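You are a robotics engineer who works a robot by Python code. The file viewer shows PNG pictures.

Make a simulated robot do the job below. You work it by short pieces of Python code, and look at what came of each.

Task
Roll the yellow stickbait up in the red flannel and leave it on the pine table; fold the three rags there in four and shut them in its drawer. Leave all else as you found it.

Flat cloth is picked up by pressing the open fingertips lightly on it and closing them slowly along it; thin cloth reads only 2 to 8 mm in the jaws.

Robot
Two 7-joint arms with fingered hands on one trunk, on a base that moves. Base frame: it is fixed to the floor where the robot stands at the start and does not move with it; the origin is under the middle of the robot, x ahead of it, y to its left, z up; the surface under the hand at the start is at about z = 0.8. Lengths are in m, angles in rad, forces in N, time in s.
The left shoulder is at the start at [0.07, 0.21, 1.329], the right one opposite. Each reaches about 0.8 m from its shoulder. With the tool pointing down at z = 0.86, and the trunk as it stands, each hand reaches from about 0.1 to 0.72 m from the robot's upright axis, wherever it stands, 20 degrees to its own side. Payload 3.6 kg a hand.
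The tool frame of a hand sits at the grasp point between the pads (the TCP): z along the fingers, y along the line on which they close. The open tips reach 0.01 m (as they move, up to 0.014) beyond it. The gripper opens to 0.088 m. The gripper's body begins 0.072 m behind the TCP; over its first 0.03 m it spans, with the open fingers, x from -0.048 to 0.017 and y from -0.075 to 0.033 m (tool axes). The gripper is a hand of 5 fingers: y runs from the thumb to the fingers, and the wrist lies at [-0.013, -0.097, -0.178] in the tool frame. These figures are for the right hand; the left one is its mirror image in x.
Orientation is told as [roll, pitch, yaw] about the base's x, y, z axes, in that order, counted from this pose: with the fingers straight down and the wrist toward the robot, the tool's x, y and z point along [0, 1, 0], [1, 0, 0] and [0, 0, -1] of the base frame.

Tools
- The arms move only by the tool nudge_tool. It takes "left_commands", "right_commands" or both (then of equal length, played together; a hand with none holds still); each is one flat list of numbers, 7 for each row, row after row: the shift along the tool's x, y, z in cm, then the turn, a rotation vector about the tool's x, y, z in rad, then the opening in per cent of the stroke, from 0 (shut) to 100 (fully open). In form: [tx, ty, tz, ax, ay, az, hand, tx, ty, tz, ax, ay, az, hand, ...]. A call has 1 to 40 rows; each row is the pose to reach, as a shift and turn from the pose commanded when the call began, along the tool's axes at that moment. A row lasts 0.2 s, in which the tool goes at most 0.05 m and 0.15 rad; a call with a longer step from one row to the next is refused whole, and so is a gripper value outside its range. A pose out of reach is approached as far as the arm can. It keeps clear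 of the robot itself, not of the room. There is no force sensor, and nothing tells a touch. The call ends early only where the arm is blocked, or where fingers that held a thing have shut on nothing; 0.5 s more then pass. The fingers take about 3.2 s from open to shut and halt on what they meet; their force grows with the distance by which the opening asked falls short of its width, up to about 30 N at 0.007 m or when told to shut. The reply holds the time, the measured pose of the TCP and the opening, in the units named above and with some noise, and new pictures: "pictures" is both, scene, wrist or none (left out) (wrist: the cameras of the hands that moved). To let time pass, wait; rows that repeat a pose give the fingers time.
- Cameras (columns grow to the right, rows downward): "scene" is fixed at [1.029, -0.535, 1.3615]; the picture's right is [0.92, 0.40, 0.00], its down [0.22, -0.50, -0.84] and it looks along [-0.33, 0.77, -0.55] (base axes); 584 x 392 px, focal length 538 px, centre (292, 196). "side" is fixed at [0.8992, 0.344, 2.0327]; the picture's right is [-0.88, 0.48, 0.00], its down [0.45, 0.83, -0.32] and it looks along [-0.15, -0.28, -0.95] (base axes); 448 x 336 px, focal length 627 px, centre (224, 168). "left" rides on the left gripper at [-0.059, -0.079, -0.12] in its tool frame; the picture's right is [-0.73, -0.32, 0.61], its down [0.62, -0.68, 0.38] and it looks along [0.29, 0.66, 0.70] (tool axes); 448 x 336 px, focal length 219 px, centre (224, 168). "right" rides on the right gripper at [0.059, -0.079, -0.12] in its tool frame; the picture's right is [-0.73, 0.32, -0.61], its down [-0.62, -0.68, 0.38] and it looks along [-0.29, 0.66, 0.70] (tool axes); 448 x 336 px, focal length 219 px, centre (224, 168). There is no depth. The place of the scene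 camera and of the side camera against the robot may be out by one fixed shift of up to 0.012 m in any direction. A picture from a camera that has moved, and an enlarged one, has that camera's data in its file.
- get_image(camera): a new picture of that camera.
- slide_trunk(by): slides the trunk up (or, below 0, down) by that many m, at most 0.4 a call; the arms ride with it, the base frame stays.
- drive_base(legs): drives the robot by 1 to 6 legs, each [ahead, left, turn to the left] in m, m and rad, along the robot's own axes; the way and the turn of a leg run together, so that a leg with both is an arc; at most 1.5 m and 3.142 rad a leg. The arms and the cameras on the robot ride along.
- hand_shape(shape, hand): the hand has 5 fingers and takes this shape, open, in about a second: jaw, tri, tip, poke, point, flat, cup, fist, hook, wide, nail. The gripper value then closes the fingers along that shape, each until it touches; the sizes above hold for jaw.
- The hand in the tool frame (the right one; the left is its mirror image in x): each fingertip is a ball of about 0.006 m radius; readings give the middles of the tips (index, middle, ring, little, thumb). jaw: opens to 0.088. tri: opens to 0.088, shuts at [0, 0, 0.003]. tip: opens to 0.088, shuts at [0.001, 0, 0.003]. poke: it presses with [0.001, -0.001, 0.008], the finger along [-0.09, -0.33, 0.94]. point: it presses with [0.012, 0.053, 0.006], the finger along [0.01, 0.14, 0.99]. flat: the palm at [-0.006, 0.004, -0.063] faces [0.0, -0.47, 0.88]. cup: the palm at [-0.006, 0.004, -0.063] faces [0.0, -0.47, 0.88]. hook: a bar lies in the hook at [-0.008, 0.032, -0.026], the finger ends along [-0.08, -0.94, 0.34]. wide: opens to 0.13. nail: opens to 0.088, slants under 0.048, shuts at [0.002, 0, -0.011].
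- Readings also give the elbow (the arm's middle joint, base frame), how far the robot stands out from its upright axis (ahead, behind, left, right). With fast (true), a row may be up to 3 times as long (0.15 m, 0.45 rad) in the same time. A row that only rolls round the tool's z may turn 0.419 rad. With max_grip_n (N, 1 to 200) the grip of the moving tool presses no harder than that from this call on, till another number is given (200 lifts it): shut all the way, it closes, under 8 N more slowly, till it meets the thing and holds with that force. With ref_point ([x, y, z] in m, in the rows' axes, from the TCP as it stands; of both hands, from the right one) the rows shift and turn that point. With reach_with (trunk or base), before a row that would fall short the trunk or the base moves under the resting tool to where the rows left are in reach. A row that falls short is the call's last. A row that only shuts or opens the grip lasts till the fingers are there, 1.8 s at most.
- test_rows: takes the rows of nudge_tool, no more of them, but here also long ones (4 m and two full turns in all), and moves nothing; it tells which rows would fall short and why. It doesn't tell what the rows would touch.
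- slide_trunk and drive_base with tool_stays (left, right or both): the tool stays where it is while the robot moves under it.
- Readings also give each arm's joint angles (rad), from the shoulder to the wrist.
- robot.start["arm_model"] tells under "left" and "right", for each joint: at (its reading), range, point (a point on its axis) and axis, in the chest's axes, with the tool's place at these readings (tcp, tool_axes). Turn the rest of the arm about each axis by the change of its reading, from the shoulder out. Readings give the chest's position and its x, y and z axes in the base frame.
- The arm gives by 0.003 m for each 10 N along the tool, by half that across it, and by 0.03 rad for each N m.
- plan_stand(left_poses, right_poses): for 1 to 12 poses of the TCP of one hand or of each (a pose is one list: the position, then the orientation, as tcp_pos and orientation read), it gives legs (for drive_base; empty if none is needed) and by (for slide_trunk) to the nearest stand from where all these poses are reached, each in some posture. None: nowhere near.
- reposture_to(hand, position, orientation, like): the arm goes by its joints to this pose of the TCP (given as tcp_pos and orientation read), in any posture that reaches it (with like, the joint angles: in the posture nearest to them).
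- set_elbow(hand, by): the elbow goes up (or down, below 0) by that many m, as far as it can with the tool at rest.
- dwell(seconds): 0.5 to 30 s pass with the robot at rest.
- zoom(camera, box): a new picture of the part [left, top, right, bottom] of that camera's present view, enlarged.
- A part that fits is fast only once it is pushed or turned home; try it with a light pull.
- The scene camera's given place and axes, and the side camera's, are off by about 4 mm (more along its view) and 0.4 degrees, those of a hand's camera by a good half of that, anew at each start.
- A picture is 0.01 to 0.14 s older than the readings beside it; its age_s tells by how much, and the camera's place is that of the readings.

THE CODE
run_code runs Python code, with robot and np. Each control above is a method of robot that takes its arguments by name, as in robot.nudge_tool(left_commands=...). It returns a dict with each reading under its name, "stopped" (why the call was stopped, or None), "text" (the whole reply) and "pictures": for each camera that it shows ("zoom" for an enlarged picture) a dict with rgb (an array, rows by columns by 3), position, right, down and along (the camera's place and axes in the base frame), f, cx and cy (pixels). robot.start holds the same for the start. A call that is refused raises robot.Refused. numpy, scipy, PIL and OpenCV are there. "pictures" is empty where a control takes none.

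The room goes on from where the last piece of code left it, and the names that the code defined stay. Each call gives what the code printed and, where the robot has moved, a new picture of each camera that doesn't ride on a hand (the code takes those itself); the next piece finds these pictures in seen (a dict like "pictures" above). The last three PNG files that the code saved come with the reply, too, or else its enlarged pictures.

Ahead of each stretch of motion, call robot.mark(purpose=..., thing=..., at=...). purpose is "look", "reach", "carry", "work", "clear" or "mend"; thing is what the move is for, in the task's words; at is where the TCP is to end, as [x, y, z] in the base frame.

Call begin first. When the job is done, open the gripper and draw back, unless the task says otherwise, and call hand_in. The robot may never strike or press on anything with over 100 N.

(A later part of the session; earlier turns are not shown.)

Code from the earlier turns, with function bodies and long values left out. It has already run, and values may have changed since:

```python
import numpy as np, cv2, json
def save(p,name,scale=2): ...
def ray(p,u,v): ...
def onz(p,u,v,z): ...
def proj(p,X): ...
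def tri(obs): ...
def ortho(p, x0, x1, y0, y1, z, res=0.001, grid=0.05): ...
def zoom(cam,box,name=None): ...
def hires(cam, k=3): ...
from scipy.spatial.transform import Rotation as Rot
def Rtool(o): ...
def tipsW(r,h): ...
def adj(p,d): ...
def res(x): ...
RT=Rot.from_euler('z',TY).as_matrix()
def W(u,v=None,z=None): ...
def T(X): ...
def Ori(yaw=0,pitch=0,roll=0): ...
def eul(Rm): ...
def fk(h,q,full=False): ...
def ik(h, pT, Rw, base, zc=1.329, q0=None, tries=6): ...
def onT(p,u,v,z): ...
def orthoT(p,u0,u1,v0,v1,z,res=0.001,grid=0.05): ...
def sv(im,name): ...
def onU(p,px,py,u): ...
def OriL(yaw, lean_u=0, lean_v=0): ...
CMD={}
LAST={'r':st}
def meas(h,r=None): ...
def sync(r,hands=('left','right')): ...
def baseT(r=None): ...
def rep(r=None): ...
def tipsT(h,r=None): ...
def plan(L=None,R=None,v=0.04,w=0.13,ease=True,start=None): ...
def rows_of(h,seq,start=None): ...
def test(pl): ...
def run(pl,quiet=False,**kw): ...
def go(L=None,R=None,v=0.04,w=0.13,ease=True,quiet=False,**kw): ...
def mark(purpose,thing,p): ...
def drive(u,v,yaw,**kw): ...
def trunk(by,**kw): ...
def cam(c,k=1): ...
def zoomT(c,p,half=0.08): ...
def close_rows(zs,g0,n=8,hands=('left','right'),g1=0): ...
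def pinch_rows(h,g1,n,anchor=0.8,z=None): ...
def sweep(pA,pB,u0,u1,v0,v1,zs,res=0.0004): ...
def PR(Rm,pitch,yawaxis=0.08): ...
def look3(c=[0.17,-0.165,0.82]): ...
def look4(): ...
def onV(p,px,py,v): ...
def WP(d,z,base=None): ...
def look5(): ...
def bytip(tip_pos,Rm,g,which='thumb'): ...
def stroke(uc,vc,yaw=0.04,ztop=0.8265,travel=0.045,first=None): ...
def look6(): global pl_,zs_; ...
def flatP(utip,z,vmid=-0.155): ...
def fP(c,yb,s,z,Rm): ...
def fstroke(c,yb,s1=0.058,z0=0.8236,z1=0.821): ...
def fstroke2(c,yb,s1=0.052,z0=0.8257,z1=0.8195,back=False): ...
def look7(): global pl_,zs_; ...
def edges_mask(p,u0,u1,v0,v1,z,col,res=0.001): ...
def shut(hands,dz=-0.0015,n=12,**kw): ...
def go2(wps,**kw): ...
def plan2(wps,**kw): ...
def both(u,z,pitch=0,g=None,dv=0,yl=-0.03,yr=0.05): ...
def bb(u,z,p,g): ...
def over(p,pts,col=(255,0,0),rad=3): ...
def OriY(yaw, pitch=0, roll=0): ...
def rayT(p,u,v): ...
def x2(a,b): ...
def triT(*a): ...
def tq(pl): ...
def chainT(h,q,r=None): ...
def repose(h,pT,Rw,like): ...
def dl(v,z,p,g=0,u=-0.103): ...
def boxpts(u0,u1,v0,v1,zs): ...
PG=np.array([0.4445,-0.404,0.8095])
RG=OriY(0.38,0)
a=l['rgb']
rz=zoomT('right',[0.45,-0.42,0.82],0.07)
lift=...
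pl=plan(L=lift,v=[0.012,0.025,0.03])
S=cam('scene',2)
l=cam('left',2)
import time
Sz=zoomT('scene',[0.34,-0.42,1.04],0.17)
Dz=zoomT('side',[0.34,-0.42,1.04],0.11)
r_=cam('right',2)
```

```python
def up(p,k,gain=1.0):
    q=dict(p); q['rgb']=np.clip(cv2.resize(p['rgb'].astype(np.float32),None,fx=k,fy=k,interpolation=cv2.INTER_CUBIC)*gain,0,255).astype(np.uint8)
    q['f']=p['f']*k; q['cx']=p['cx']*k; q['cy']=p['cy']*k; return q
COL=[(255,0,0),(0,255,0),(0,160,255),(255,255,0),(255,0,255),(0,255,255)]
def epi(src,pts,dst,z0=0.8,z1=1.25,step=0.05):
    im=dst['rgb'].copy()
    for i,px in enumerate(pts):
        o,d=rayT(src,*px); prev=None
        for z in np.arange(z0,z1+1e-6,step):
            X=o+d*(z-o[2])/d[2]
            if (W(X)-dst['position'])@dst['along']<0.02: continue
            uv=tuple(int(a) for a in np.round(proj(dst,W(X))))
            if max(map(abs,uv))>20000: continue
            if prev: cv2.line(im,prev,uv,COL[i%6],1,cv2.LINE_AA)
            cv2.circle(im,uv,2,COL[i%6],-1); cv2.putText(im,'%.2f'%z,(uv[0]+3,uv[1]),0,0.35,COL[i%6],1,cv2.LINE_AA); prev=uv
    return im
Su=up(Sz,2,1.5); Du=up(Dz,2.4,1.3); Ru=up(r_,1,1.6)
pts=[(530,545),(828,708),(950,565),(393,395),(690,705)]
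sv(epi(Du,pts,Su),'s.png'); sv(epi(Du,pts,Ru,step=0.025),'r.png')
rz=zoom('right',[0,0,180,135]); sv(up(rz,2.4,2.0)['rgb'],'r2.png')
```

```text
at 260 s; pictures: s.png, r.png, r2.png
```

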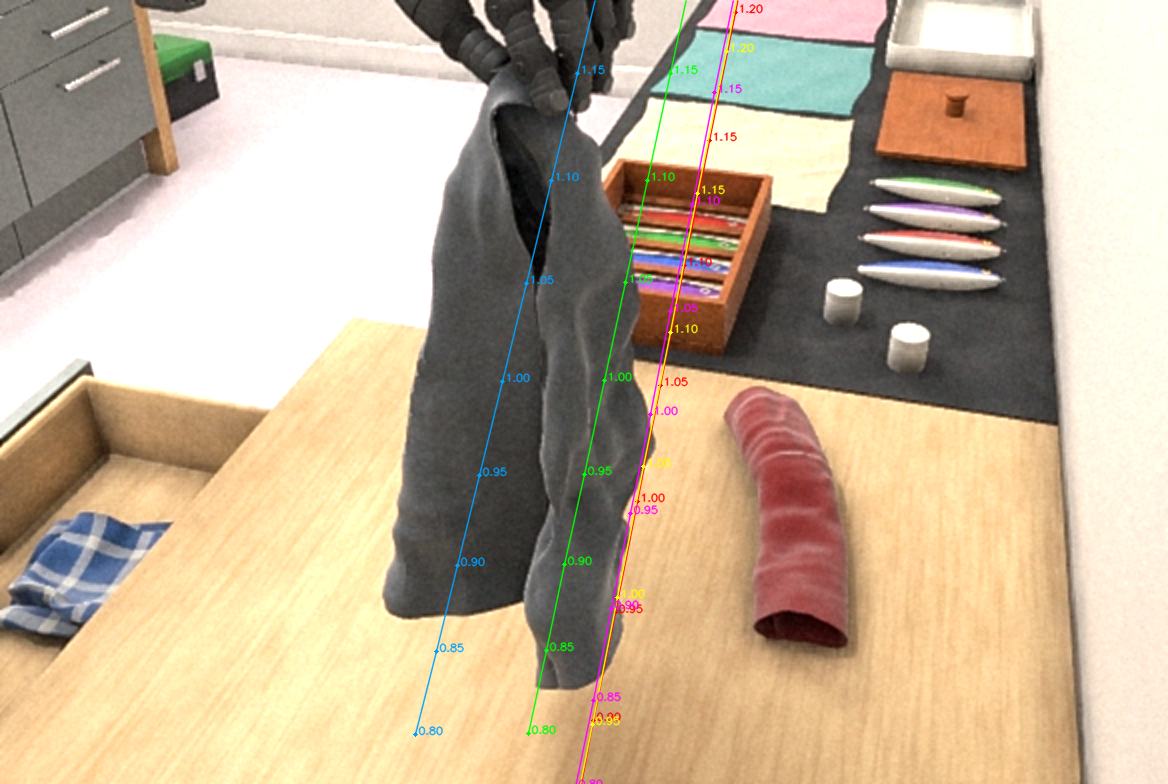

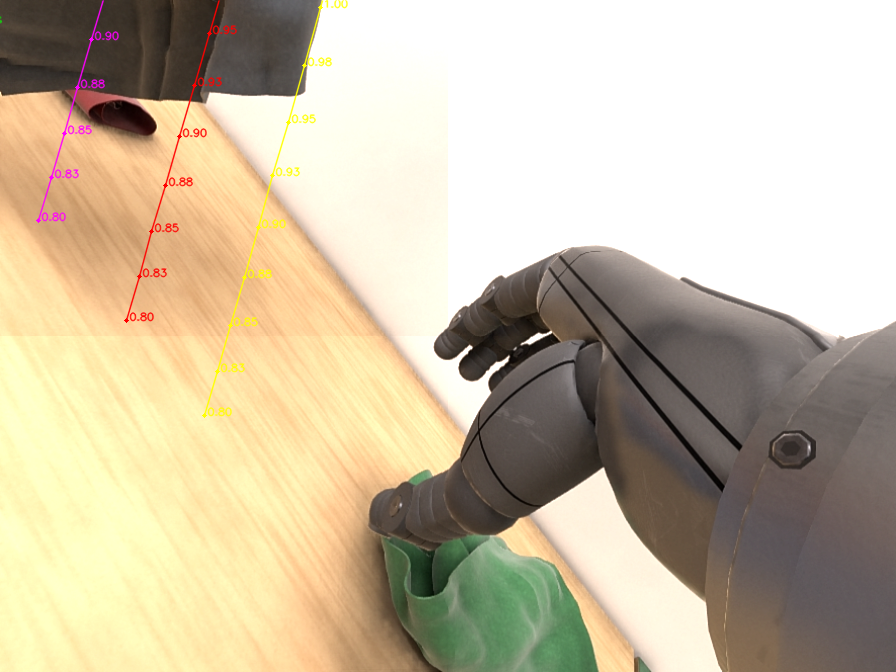

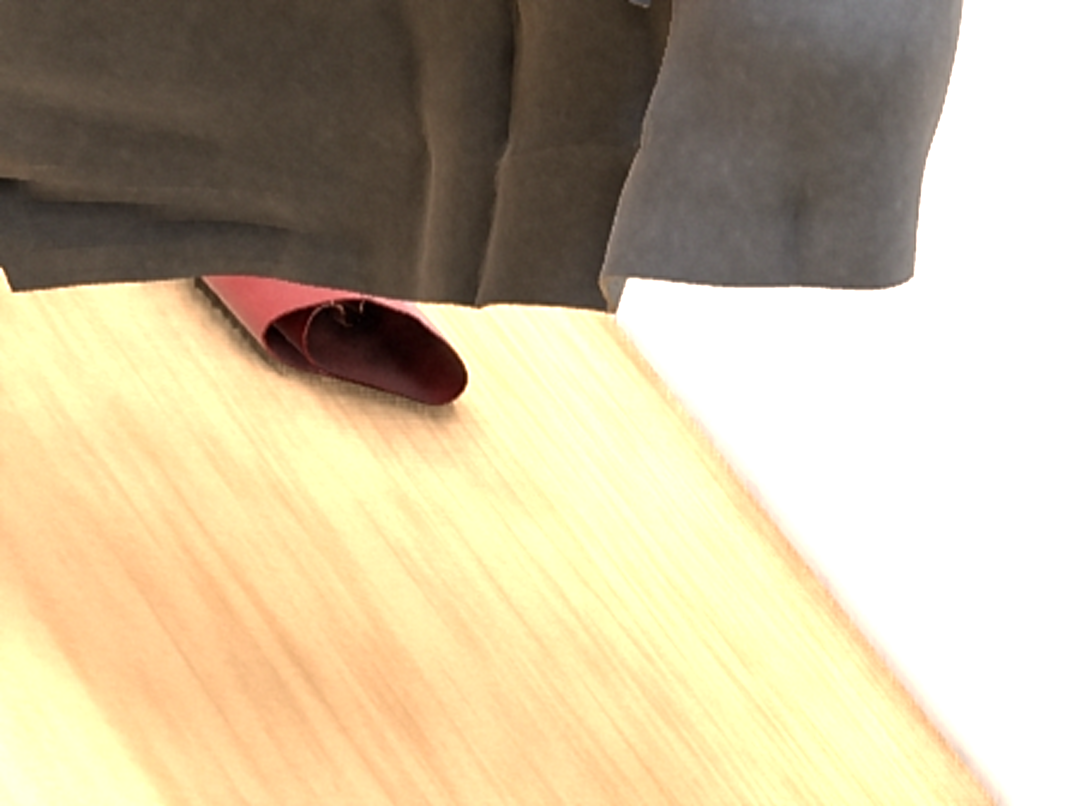

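```python
o,d=rayT(Du,530,545); print('A',o+d*(0.962-o[2])/d[2]); o,d=rayT(Du,393,395); print('fold',o+d*(0.96-o[2])/d[2])
b=baseT()
def HS(yaw,lean):
    # right hand: approach along azimuth yaw, x up; lean>0 tips the fingers down
    a=np.array([np.cos(yaw)*np.cos(lean),np.sin(yaw)*np.cos(lean),-np.sin(lean)]); y=np.cross(np.array([np.cos(yaw),np.sin(yaw),0]),[0,0,1]); x=np.cross(y,a)
    return RT@np.array([x,y,a]).T
q0=LAST['r']['left_joint angles']
for zc in (1.23,1.38):
  for P_ in ([0.22,-0.45,1.2],[0.15,-0.42,1.2]):
    for pit in (-0.85,-0.4):
        out=[]; q=q0
        for y in (-1.2,-1.6,-2.0,-2.4):
            e=ik('left',P_,OriY(y,pit),b,zc,q0=q,tries=1); q=e[1]; out.append((float(e[0]),e[2]))
        print(zc,P_,pit,out,q)
q0=LAST['r']['right_joint angles']
for zc in (1.23,1.38):
  for P_ in ([0.22,-0.49,0.97],[0.15,-0.46,0.97]):
    for ln in (0.2,0.7):
        out=[]; q=q0
        for y in (1.0,1.5,1.9,2.3):
            e=ik('right',P_,HS(y,ln),b,zc,q0=q,tries=2); q=e[1]; out.append((float(e[0]),e[2]))
        print('R',zc,P_,ln,out,q)
```

```text
A [ 0.3578 -0.423   0.962 ]
fold [ 0.3649 -0.4883  0.96  ]
1.23 [0.22, -0.45, 1.2] -0.85 [(0.0, 0.39), (0.0, 0.32), (1.08, 0.03), (7.95, 0.03)] [ 1.37  0.81 -1.21  1.56  2.83 -1.38 -1.38]
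1.23 [0.22, -0.45, 1.2] -0.4 [(0.0, 0.47), (0.0, 0.27), (0.06, 0.03), (5.75, 0.03)] [ 1.99  0.75 -1.89  1.57  2.83 -1.38 -1.62]
1.23 [0.15, -0.42, 1.2] -0.85 [(0.0, 0.17), (0.0, 0.47), (0.0, 0.06), (6.03, 0.03)] [ 1.78  1.   -1.79  1.78  0.    1.38  1.5 ]
1.23 [0.15, -0.42, 1.2] -0.4 [(0.0, 0.23), (0.0, 0.29), (0.0, 0.03), (4.55, 0.03)] [ 2.06  0.93 -1.92  1.82  2.83 -1.38 -1.57]
1.38 [0.22, -0.45, 1.2] -0.85 [(0.0, 0.5), (0.0, 0.46), (0.6, 0.03), (6.73, 0.03)] [ 1.68  0.7  -2.11  1.44  0.    1.38  1.1 ]
1.38 [0.22, -0.45, 1.2] -0.4 [(0.0, 0.43), (0.0, 0.39), (0.0, 0.11), (2.6, 0.03)] [ 1.81  0.63 -2.11  1.44  2.83 -1.38 -1.94]
1.38 [0.15, -0.42, 1.2] -0.85 [(0.0, 0.29), (0.0, 0.48), (0.0, 0.07), (5.0, 0.03)] [ 1.8   0.82 -2.27  1.67  0.    1.38  1.02]
1.38 [0.15, -0.42, 1.2] -0.4 [(0.0, 0.19), (0.0, 0.43), (0.0, 0.17), (0.6, 0.03)] [ 1.89  0.78 -2.2   1.68  2.83 -1.38 -1.95]
R 1.23 [0.22, -0.49, 0.97] 0.2 [(0.0, 0.39), (0.0, 0.56), (0.0, 0.79), (0.0, 0.47)] [ 0.68  0.37 -0.92  1.35  2.11 -0.94 -0.  ]
R 1.23 [0.22, -0.49, 0.97] 0.7 [(0.0, 0.2), (0.0, 0.34), (0.0, 0.61), (0.0, 0.64)] [ 0.94  0.5  -1.2   1.62  1.68 -0.78  0.32]
R 1.23 [0.15, -0.46, 0.97] 0.2 [(0.0, 0.42), (0.0, 0.41), (0.0, 0.58), (0.0, 0.72)] [ 0.64  0.46 -1.08  1.64  2.06 -0.7   0.1 ]
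R 1.23 [0.15, -0.46, 0.97] 0.7 [(0.0, 0.21), (0.0, 0.24), (0.0, 0.41), (0.0, 0.64)] [ 0.86  0.51 -1.23  1.87  1.37 -0.73  0.64]
R 1.38 [0.22, -0.49, 0.97] 0.2 [(0.0, 0.26), (0.0, 0.58), (0.0, 0.65), (0.0, 0.23)] [ 0.66  0.08 -0.89  0.6   2.21 -1.18 -0.58]
R 1.38 [0.22, -0.49, 0.97] 0.7 [(0.0, 0.39), (0.0, 0.72), (0.0, 0.82), (0.0, 0.67)] [ 0.7   0.33 -1.15  1.21  1.79 -0.74 -0.19]
R 1.38 [0.15, -0.46, 0.97] 0.2 [(0.0, 0.23), (0.0, 0.71), (0.0, 0.85), (0.0, 0.67)] [ 0.84  0.3  -1.74  1.07 -0.    0.74  2.24]
R 1.38 [0.15, -0.46, 0.97] 0.7 [(0.0, 0.41), (0.0, 0.68), (0.0, 0.8), (0.0, 0.79)] [ 0.6   0.39 -1.22  1.48  1.53 -0.61  0.09]
at 260 s; pictures: none, as the robot has not moved
```

```python
mark('reach','grey rag',[0.24,-0.57,1.0])
pl=plan(L=[(np.array([0.25,-0.42,1.2]),OriY(-1.2,-0.75),0),(np.array([0.17,-0.41,1.2]),OriY(-1.85,-0.7),0)],
        R=[(np.array([0.28,-0.63,0.98]),HS(1.9,0.95),60),(np.array([0.25,-0.57,1.0]),HS(2.1,0.5),55)],v=0.03,w=0.11)
print(tq(pl))
print(Rot.from_matrix(CMD['right'][1].T@HS(1.9,0.95)).magnitude())
```

```text
(15, 'every row is in reach')
0.7487975274050641
at 260 s; pictures: scene, side
```

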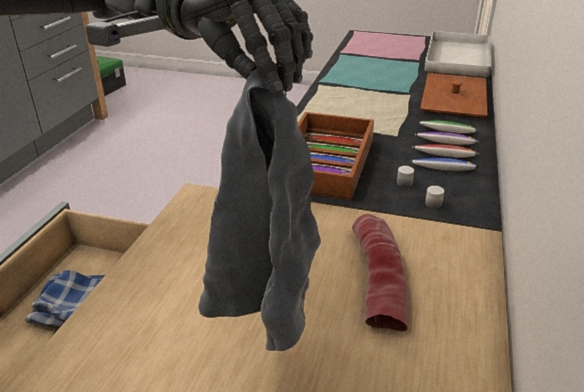

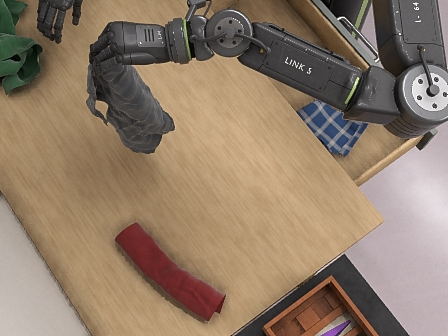

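```python
rep()
mark('reach','grey rag',[0.25,-0.57,1.0])
pl=plan(L=[(np.array([0.25,-0.42,1.2]),OriY(-1.2,-0.75),0),(np.array([0.17,-0.41,1.2]),OriY(-1.85,-0.7),0)],
        R=[(np.array([0.28,-0.63,0.98]),HS(1.9,0.95),60),(np.array([0.25,-0.57,1.0]),HS(2.1,0.5),55)],v=0.03,w=0.11)
run(pl)
time.sleep(1.5)
Sz=zoomT('scene',[0.18,-0.42,1.02],0.17); Dz=zoomT('side',[0.18,-0.42,1.02],0.12); r_=cam('right',2)
Su=up(Sz,2,1.5); Du=up(Dz,2.4,1.3); Ru=up(r_,1.2,1.4)
sv(Su['rgb'],'s.png'); sv(Du['rgb'],'d.png'); sv(Ru['rgb'],'r.png')
```

```text
t 256.2 stopped None base [-0.2411 -0.5624  0.003 ] chest z 1.2292
  left [ 0.3295 -0.4202  1.1999] rpy [-0.002 -0.85  -0.498] w 0.0 err mm [-0.5 -0.2 -0.1] ang 0.001 q [ 1.24  1.11 -1.13  2.17  0.42 -0.58  1.08]
  right [ 0.3113 -0.661   0.9397] rpy [ 0.    -0.449  0.501] w 0.0587 err mm [-0.2  0.2 -0.7] ang 0.0 q [ 0.25  0.4  -0.38  1.97  0.46 -0.92  0.06]
t 264.4 stopped None base [-0.2411 -0.5624  0.003 ] chest z 1.2301
  left [ 0.1697 -0.4097  1.1991] rpy [-0.    -0.702 -1.85 ] w 0.0 err mm [-0.3  0.3 -0.9] ang 0.002 q [ 1.25  1.09 -1.02  1.78  2.72 -1.31 -1.2 ]
  right [ 0.2495 -0.5702  0.9997] rpy [1.072 0.002 0.532] w 0.0492 err mm [-0.5 -0.2 -0.3] ang 0.004 q [ 0.49  0.39 -0.44  1.69  1.48 -1.17  0.35]
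at 266 s; pictures: scene, side, s.png, d.png, r.png
```

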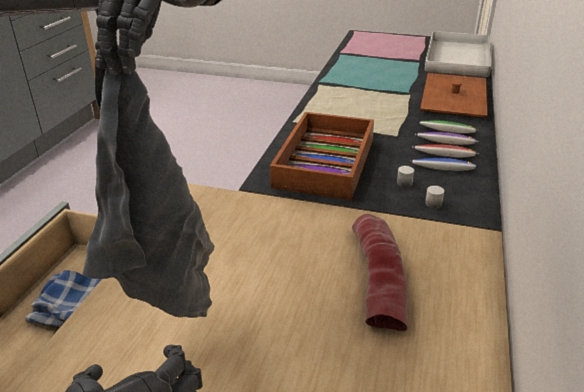

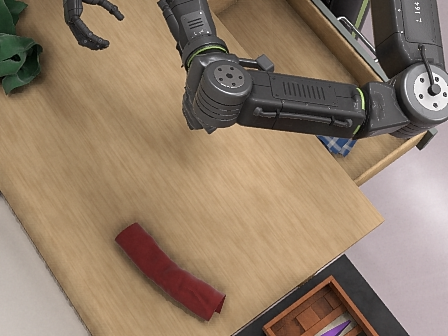

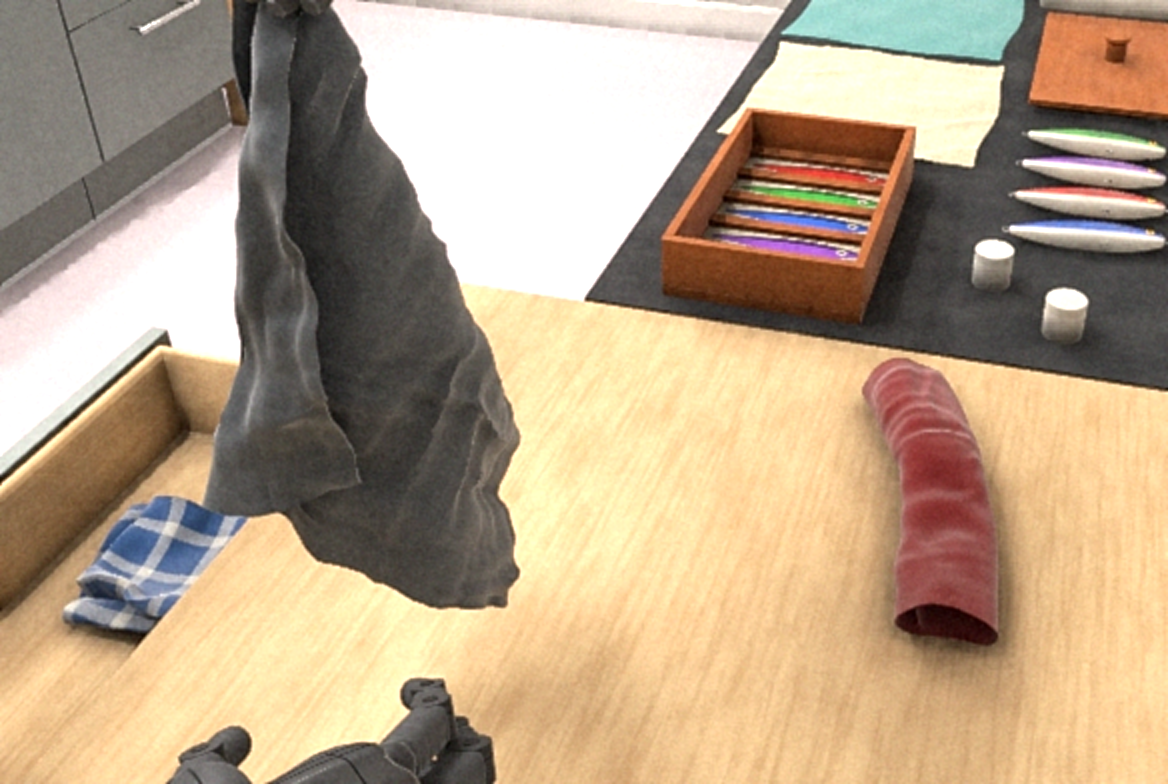

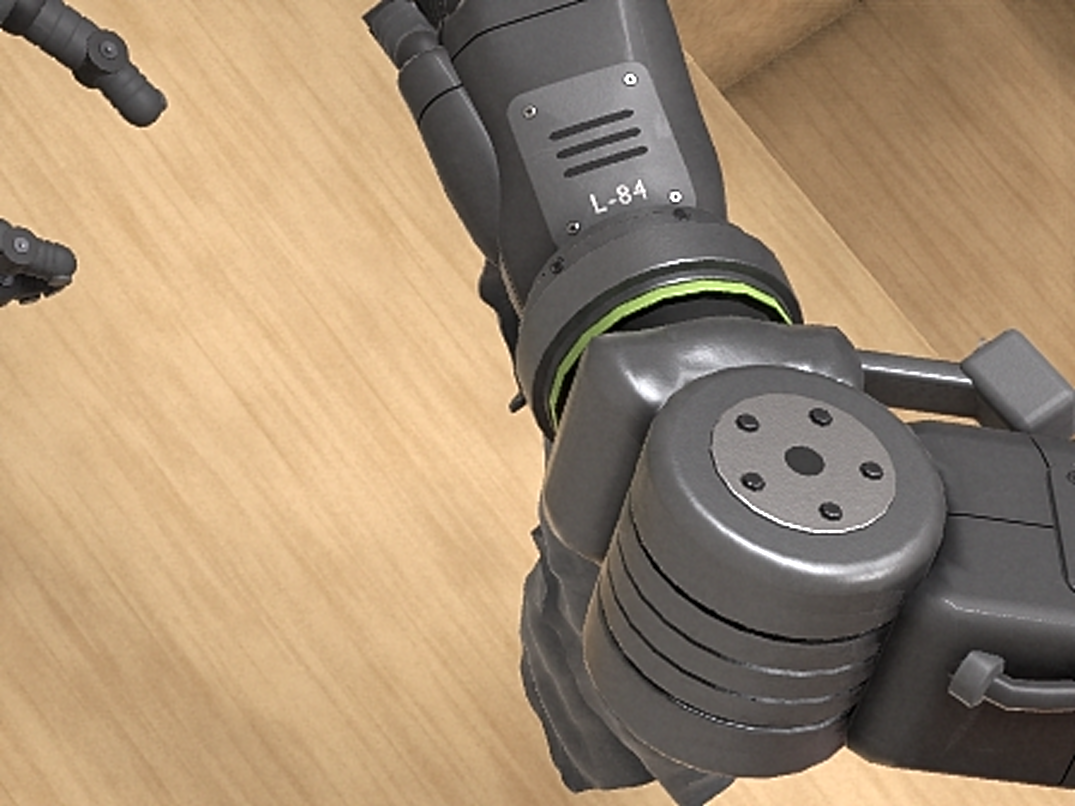

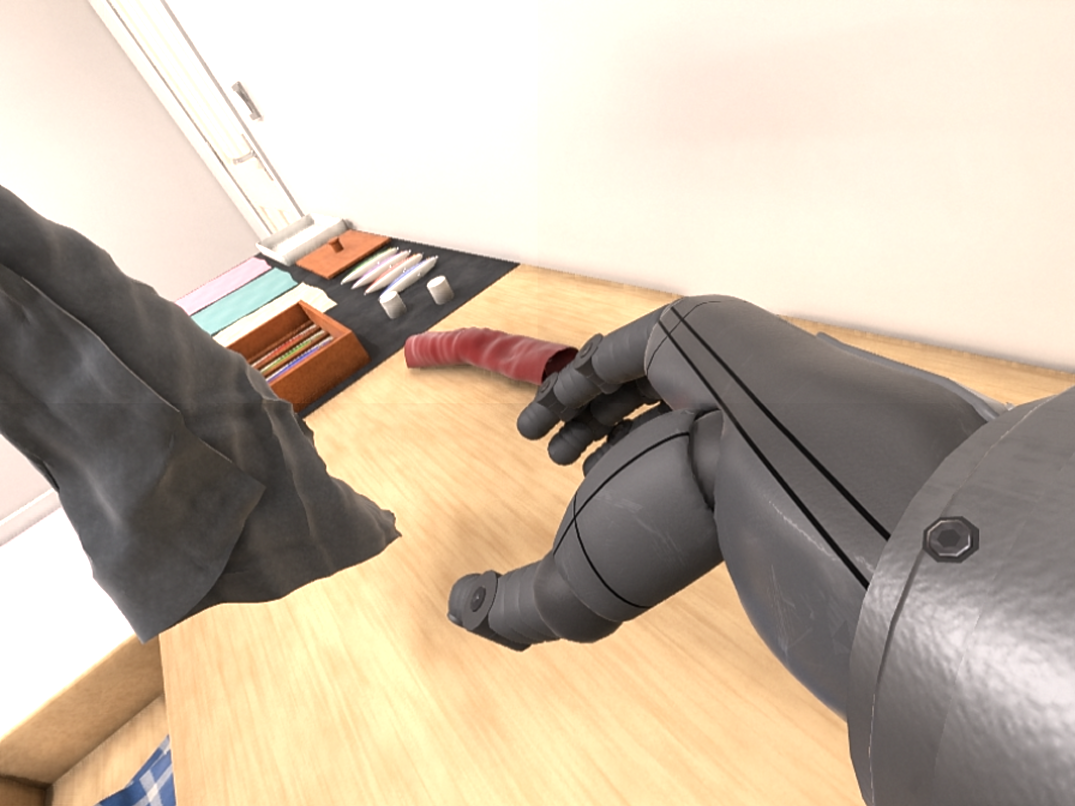

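```python
print('A',triT((Su,360,483),(Ru,265,487)),triT((Su,360,483),(Du,511,409)))
print('D',triT((Su,505,603),(Ru,400,535)))
print('fold',triT((Su,205,503),(Ru,146,641)))
print('kink',triT((Su,325,405),(Ru,182,420)))
im=epi(Su,[(360,483),(325,405),(320,497),(280,513),(300,520),(330,563)],Ru,0.85,1.05,0.02); sv(im,'r.png')
time.sleep(0.6)
a=zoomT('right',[0.19,-0.44,0.96],0.07); b_=zoomT('scene',[0.19,-0.44,0.96],0.07)
sv(np.hstack([up(a,2,1.6)['rgb'],cv2.resize(up(b_,2,1.7)['rgb'],(1000,672))]),'s.png')
```

```text
A (array([ 0.1865, -0.4373,  0.9837]), [array([1.5, 2.6]), array([-3. , -0.6])]) (array([ 0.1842, -0.4351,  0.9828]), [array([-0.5, -0.1]), array([-0.3,  0.6])])
D (array([ 0.2162, -0.3768,  0.8598]), [array([0.5, 2.8]), array([-1.9, -0.9])])
fold (array([ 0.1162, -0.453 ,  0.968 ]), [array([2.8, 3.3]), array([-5.6,  0.3])])
kink (array([ 0.1843, -0.4471,  1.033 ]), [array([2. , 2.4]), array([-3.9, -0.5])])
at 267 s; pictures: r.png, s.png
```

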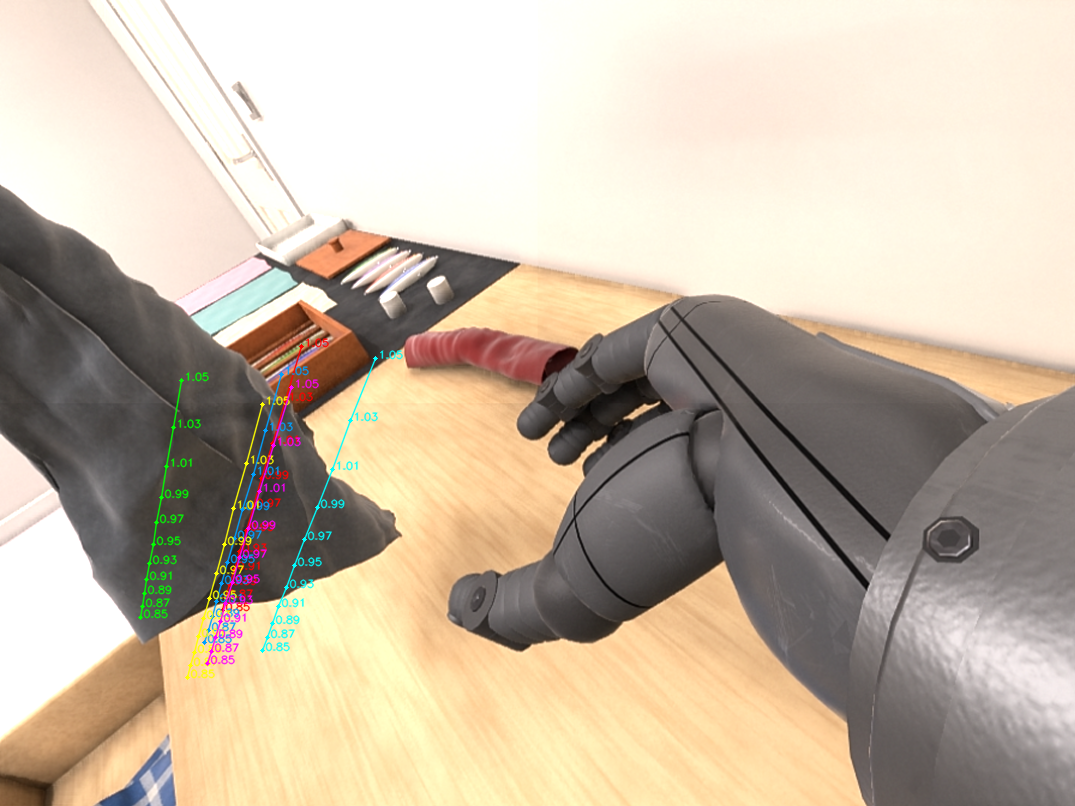

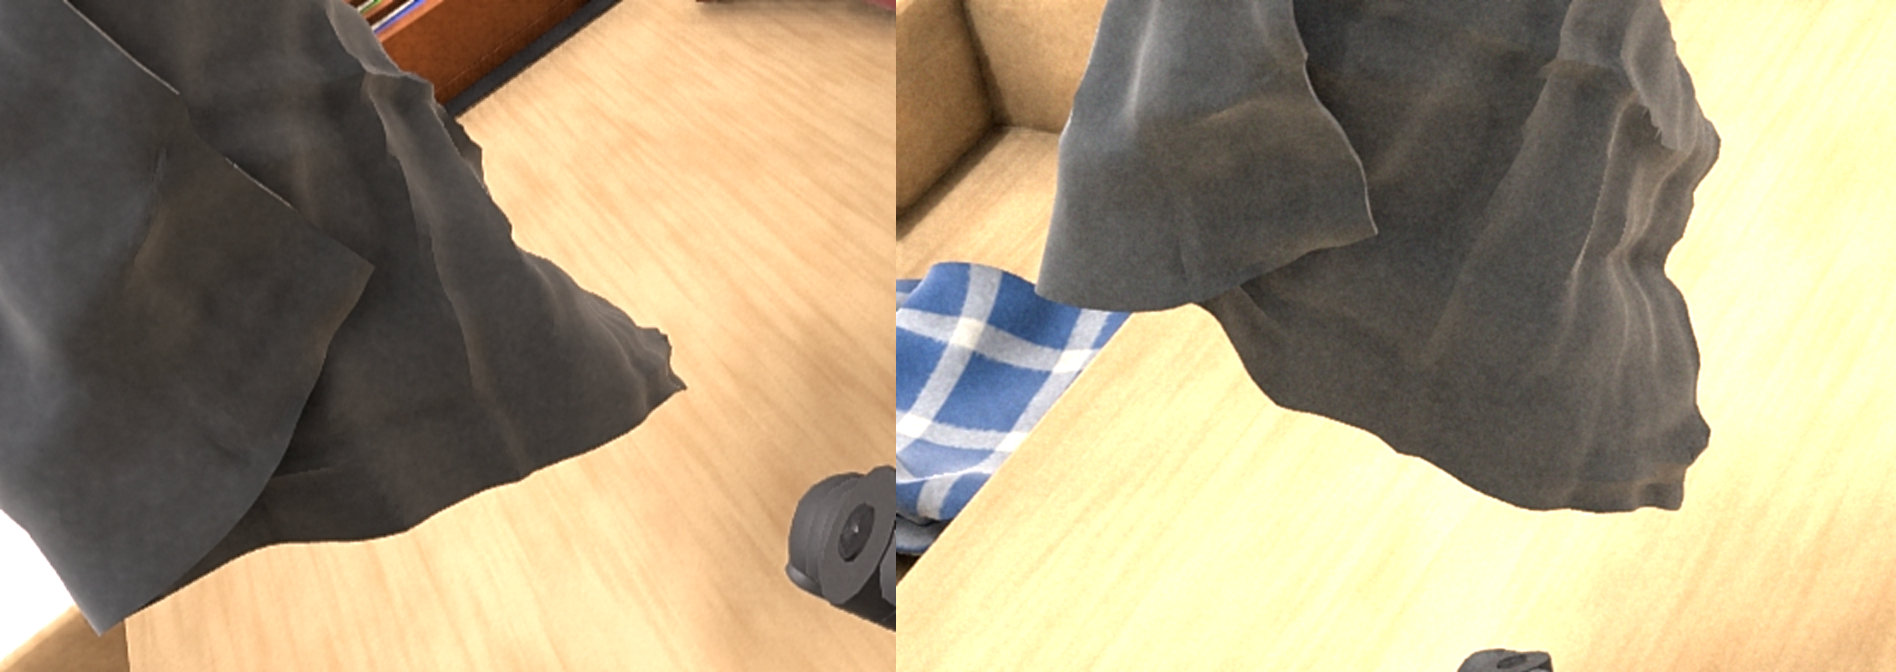

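```python
RA=HS(2.8,0.35); za=RT.T@RA[:,2]
PA=np.array([0.169,-0.442,0.998])
pre=PA-0.05*za+[0,-0.004,0]
pl=plan(R=[(np.array([0.25,-0.51,1.01]),HS(2.55,0.4),48),(pre,RA,44)],v=0.025,w=0.1); print(pre,tq(pl),tq(plan(R=[(np.array([0.25,-0.51,1.01]),HS(2.55,0.4),48),(pre,RA,44),(PA,RA,44)])))
mark('reach','grey rag',PA)
run(pl)
time.sleep(1.0)
Sz=zoomT('scene',[0.2,-0.44,1.0],0.08); rz=zoomT('right',[0.19,-0.44,0.99],0.075)
Su=up(Sz,2,1.6); Ru=up(rz,2.33,1.6)
tp=tipsT('right'); print(tp)
sv(np.hstack([over(Su,list(tp)+[PA]),cv2.resize(over(Ru,list(tp)+[PA]),(1044,784))]),'s.png')
```

```text
[ 0.2133 -0.4617  1.0151] (9, 'every row is in reach') (9, 'every row is in reach')
t 269.8 stopped None base [-0.2411 -0.5624  0.003 ] chest z 1.228
  left [ 0.1697 -0.4096  1.1991] rpy [-0.    -0.702 -1.85 ] w 0.0 err mm [-0.3  0.4 -0.9] ang 0.002 q [ 1.26  1.09 -1.02  1.79  2.73 -1.31 -1.19]
  right [ 0.2133 -0.4629  1.0147] rpy [1.222 0.002 1.23 ] w 0.0383 err mm [ 0.1 -1.1 -0.4] ang 0.002 q [ 1.05  0.14 -1.11  0.97  2.22 -1.4  -0.18]
[[ 0.2178 -0.4382  1.0184]
 [ 0.2226 -0.4386  1.0045]
 [ 0.2295 -0.4401  0.9934]
 [ 0.2435 -0.4434  0.9846]
 [ 0.2017 -0.4861  1.0132]]
at 270 s; pictures: scene, side
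```

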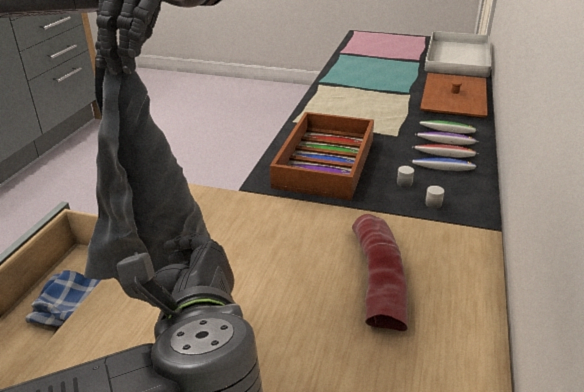

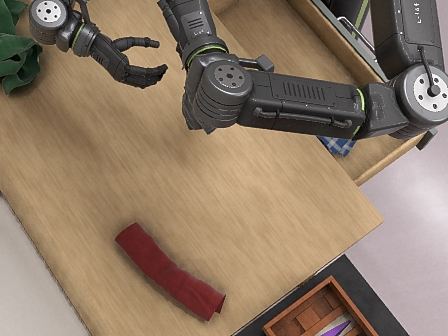

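```python
rz=zoomT('right',[0.19,-0.44,0.99],0.075); Ru=up(rz,2.2,1.6)
Dz=zoomT('side',[0.2,-0.44,1.0],0.07); Du=up(Dz,2,1.4)
goal=[PA+RT.T@RA@np.array(t) for t in LAST['r']['right_fingertips']]
im=over(Ru,goal,(0,255,0),6); sv(im,'r.png'); sv(over(Du,goal,(0,255,0),6),'d.png')
print(proj(Ru,W(np.array([0.185,-0.436,0.983]))),proj(Du,W(np.array([0.185,-0.436,0.983]))))
```

```text
[494.0779 384.5545] [527.1161 356.0656]
at 270 s; pictures: r.png, d.png
```

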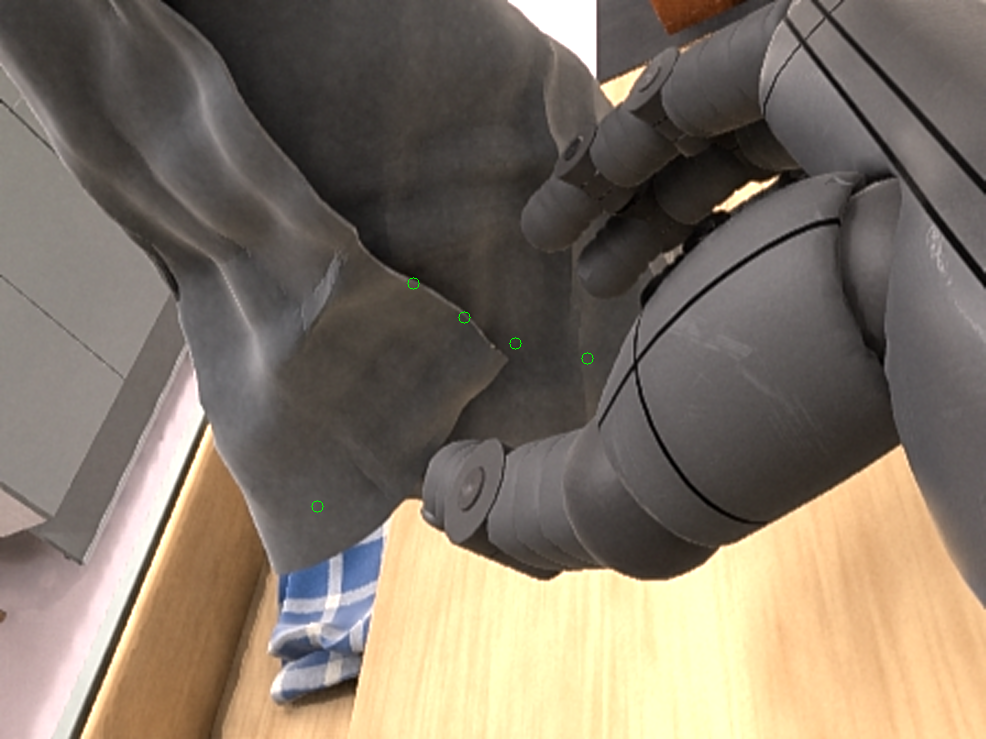

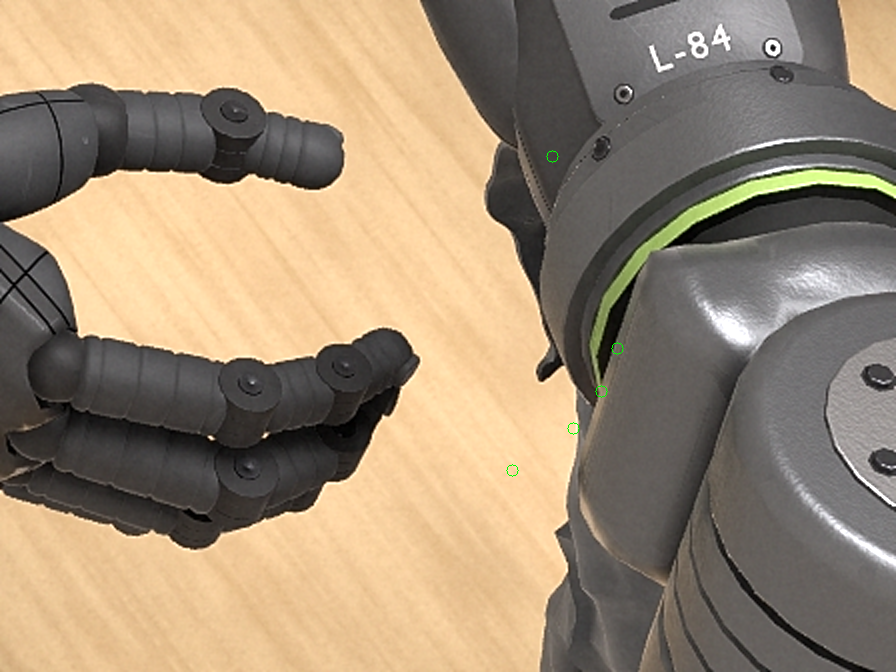

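```python
A=triT((Ru,508,357),(Du,540,380)); print(A)
A=A[0]; PA=A+[-0.0155,-0.008,0.014]; print(PA)
pl=plan(R=[(PA-0.022*za+[0,0.003,0],RA,44),(PA,RA,40)],v=0.015); print(tq(pl))
run(pl)
rz=zoomT('right',PA,0.06); a=up(rz,2,1.6)['rgb']
run({'right':[[PA,RA,0]]},max_grip_n=20)
rz=zoomT('right',PA,0.06); sv(np.hstack([a,up(rz,2,1.6)['rgb']]),'r.png'); print(LAST['r']['right_fingertips'])
```

```text
(array([ 0.1868, -0.4294,  0.983 ]), [array([-4. ,  1.1]), array([-2.2,  3.3])])
[ 0.1713 -0.4374  0.997 ]
(6, 'every row is in reach')
t 271.4 stopped None base [-0.2411 -0.5624  0.003 ] chest z 1.2289
  left [ 0.1697 -0.4094  1.199 ] rpy [ 0.    -0.702 -1.849] w 0.0 err mm [-0.3  0.6 -1. ] ang 0.002 q [ 1.25  1.09 -1.02  1.79  2.73 -1.31 -1.2 ]
  right [ 0.1714 -0.4385  0.9963] rpy [1.22  0.002 1.23 ] w 0.0347 err mm [ 0.  -1.1 -0.7] ang 0.002 q [ 1.01  0.18 -1.23  1.16  2.27 -1.23 -0.16]
t 273.5 stopped None base [-0.2411 -0.5624  0.003 ] chest z 1.2289
  left [ 0.1697 -0.4094  1.199 ] rpy [ 0.    -0.702 -1.849] w 0.0 err mm [-0.3  0.6 -1. ] ang 0.002 q [ 1.25  1.09 -1.02  1.79  2.73 -1.31 -1.2 ]
  right [ 0.1714 -0.4384  0.9963] rpy [1.222 0.002 1.23 ] w 0.0 err mm [ 0.  -1.  -0.7] ang 0.002 q [ 1.01  0.18 -1.23  1.16  2.27 -1.23 -0.16]
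[[0.0048, 0.0029, 0.0042], [-0.007, 0.0019, 0.0039], [-0.0235, -0.0026, -0.0003], [-0.036, 0.0, -0.0102], [0.0003, -0.0049, 0.0033]]
at 274 s; pictures: scene, side, r.png
```

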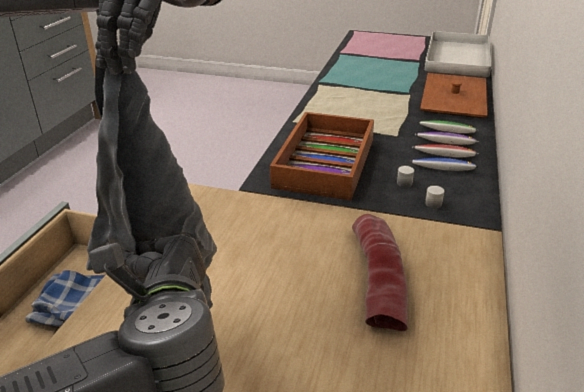

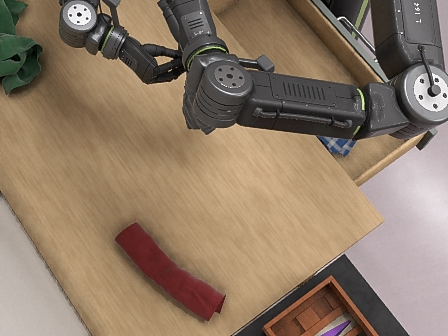

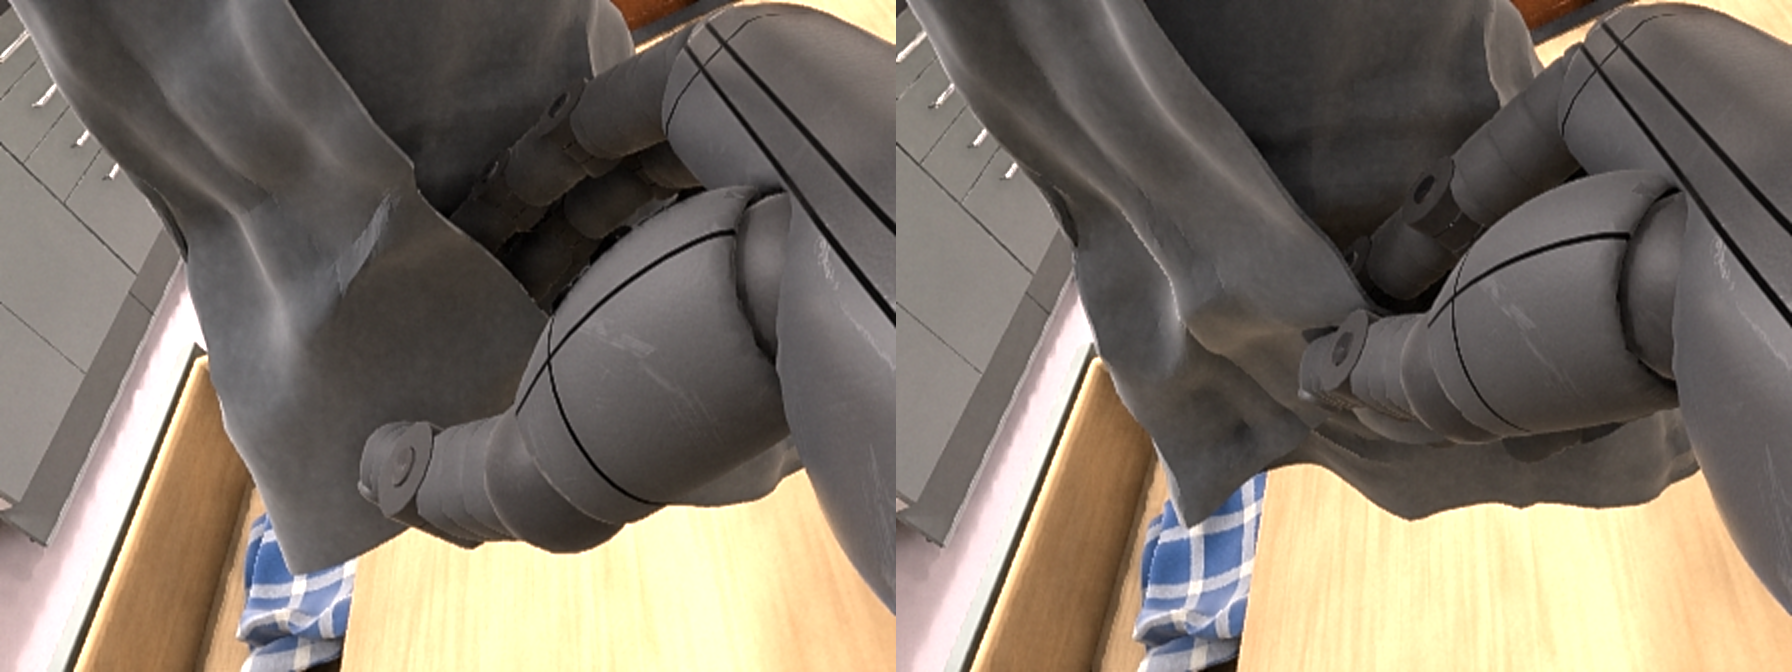

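```python
from scipy.spatial.transform import Slerp
def sl(Ra,Rb,s): return Slerp([0,1],Rot.from_matrix(np.array([Ra,Rb])))(s).as_matrix()
def swing(pL1,pR1,RL1,RR1,n=5,dmid=None):
    a0,b0=CMD['left'][0],CMD['right'][0]; a1,b1=np.array(pL1,float),np.array(pR1,float)
    d0,d1=b0-a0,b1-a1; Ls=[];Rs=[]
    for s in np.linspace(0,1,n+1)[1:]:
        m=(a0+b0)/2*(1-s)+(a1+b1)/2*s; n0,n1=np.linalg.norm(d0),np.linalg.norm(d1)
        ax=np.cross(d0,d1); ang=np.arctan2(np.linalg.norm(ax),d0@d1); e=Rot.from_rotvec(ax/np.linalg.norm(ax)*ang*s).apply(d0/n0)
        ln=n0*(1-s)+n1*s-(dmid or 0)*np.sin(np.pi*s)
        Ls.append((m-e*ln/2,sl(CMD['left'][1],RL1,s),0)); Rs.append((m+e*ln/2,sl(CMD['right'][1],RR1,s),0))
    return Ls,Rs
Ls,Rs=swing([0.24,-0.37,1.09],[0.24,-0.568,1.09],OriY(-0.5,-0.45),OriY(0.5,-0.45),dmid=0.012)
pl=plan(L=Ls,R=Rs,v=0.025,w=0.11); print(tq(pl))
mark('work','grey rag',[0.24,-0.568,1.09])
run(pl)
time.sleep(1.0)
S=cam('scene',2); D=cam('side',2); l=cam('left',2); r_=cam('right',2)
sv(up(S,1,1.4)['rgb'],'s.png'); sv(np.hstack([up(l,1,1.3)['rgb'],up(r_,1,1.3)['rgb']]),'w.png'); sv(up(D,1,1.2)['rgb'],'d.png')
```

```text
(16, 'every row is in reach')
t 278.0 stopped None base [-0.2411 -0.5624  0.003 ] chest z 1.2286
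  left [ 0.2397 -0.3718  1.0895] rpy [-0.007 -0.454 -0.5  ] w 0.0 err mm [-0.3 -1.8 -0.5] ang 0.008 q [ 1.22  1.38 -1.27  2.37  0.77 -0.66  0.84]
  right [ 0.2394 -0.5674  1.0908] rpy [ 0.003 -0.45   0.497] w 0.0 err mm [-0.6  0.6  0.8] ang 0.003 q [ 1.35  0.71 -1.42  2.33  0.44 -1.22  1.24]
at 279 s; pictures: scene, side, s.png, w.png, d.png
```

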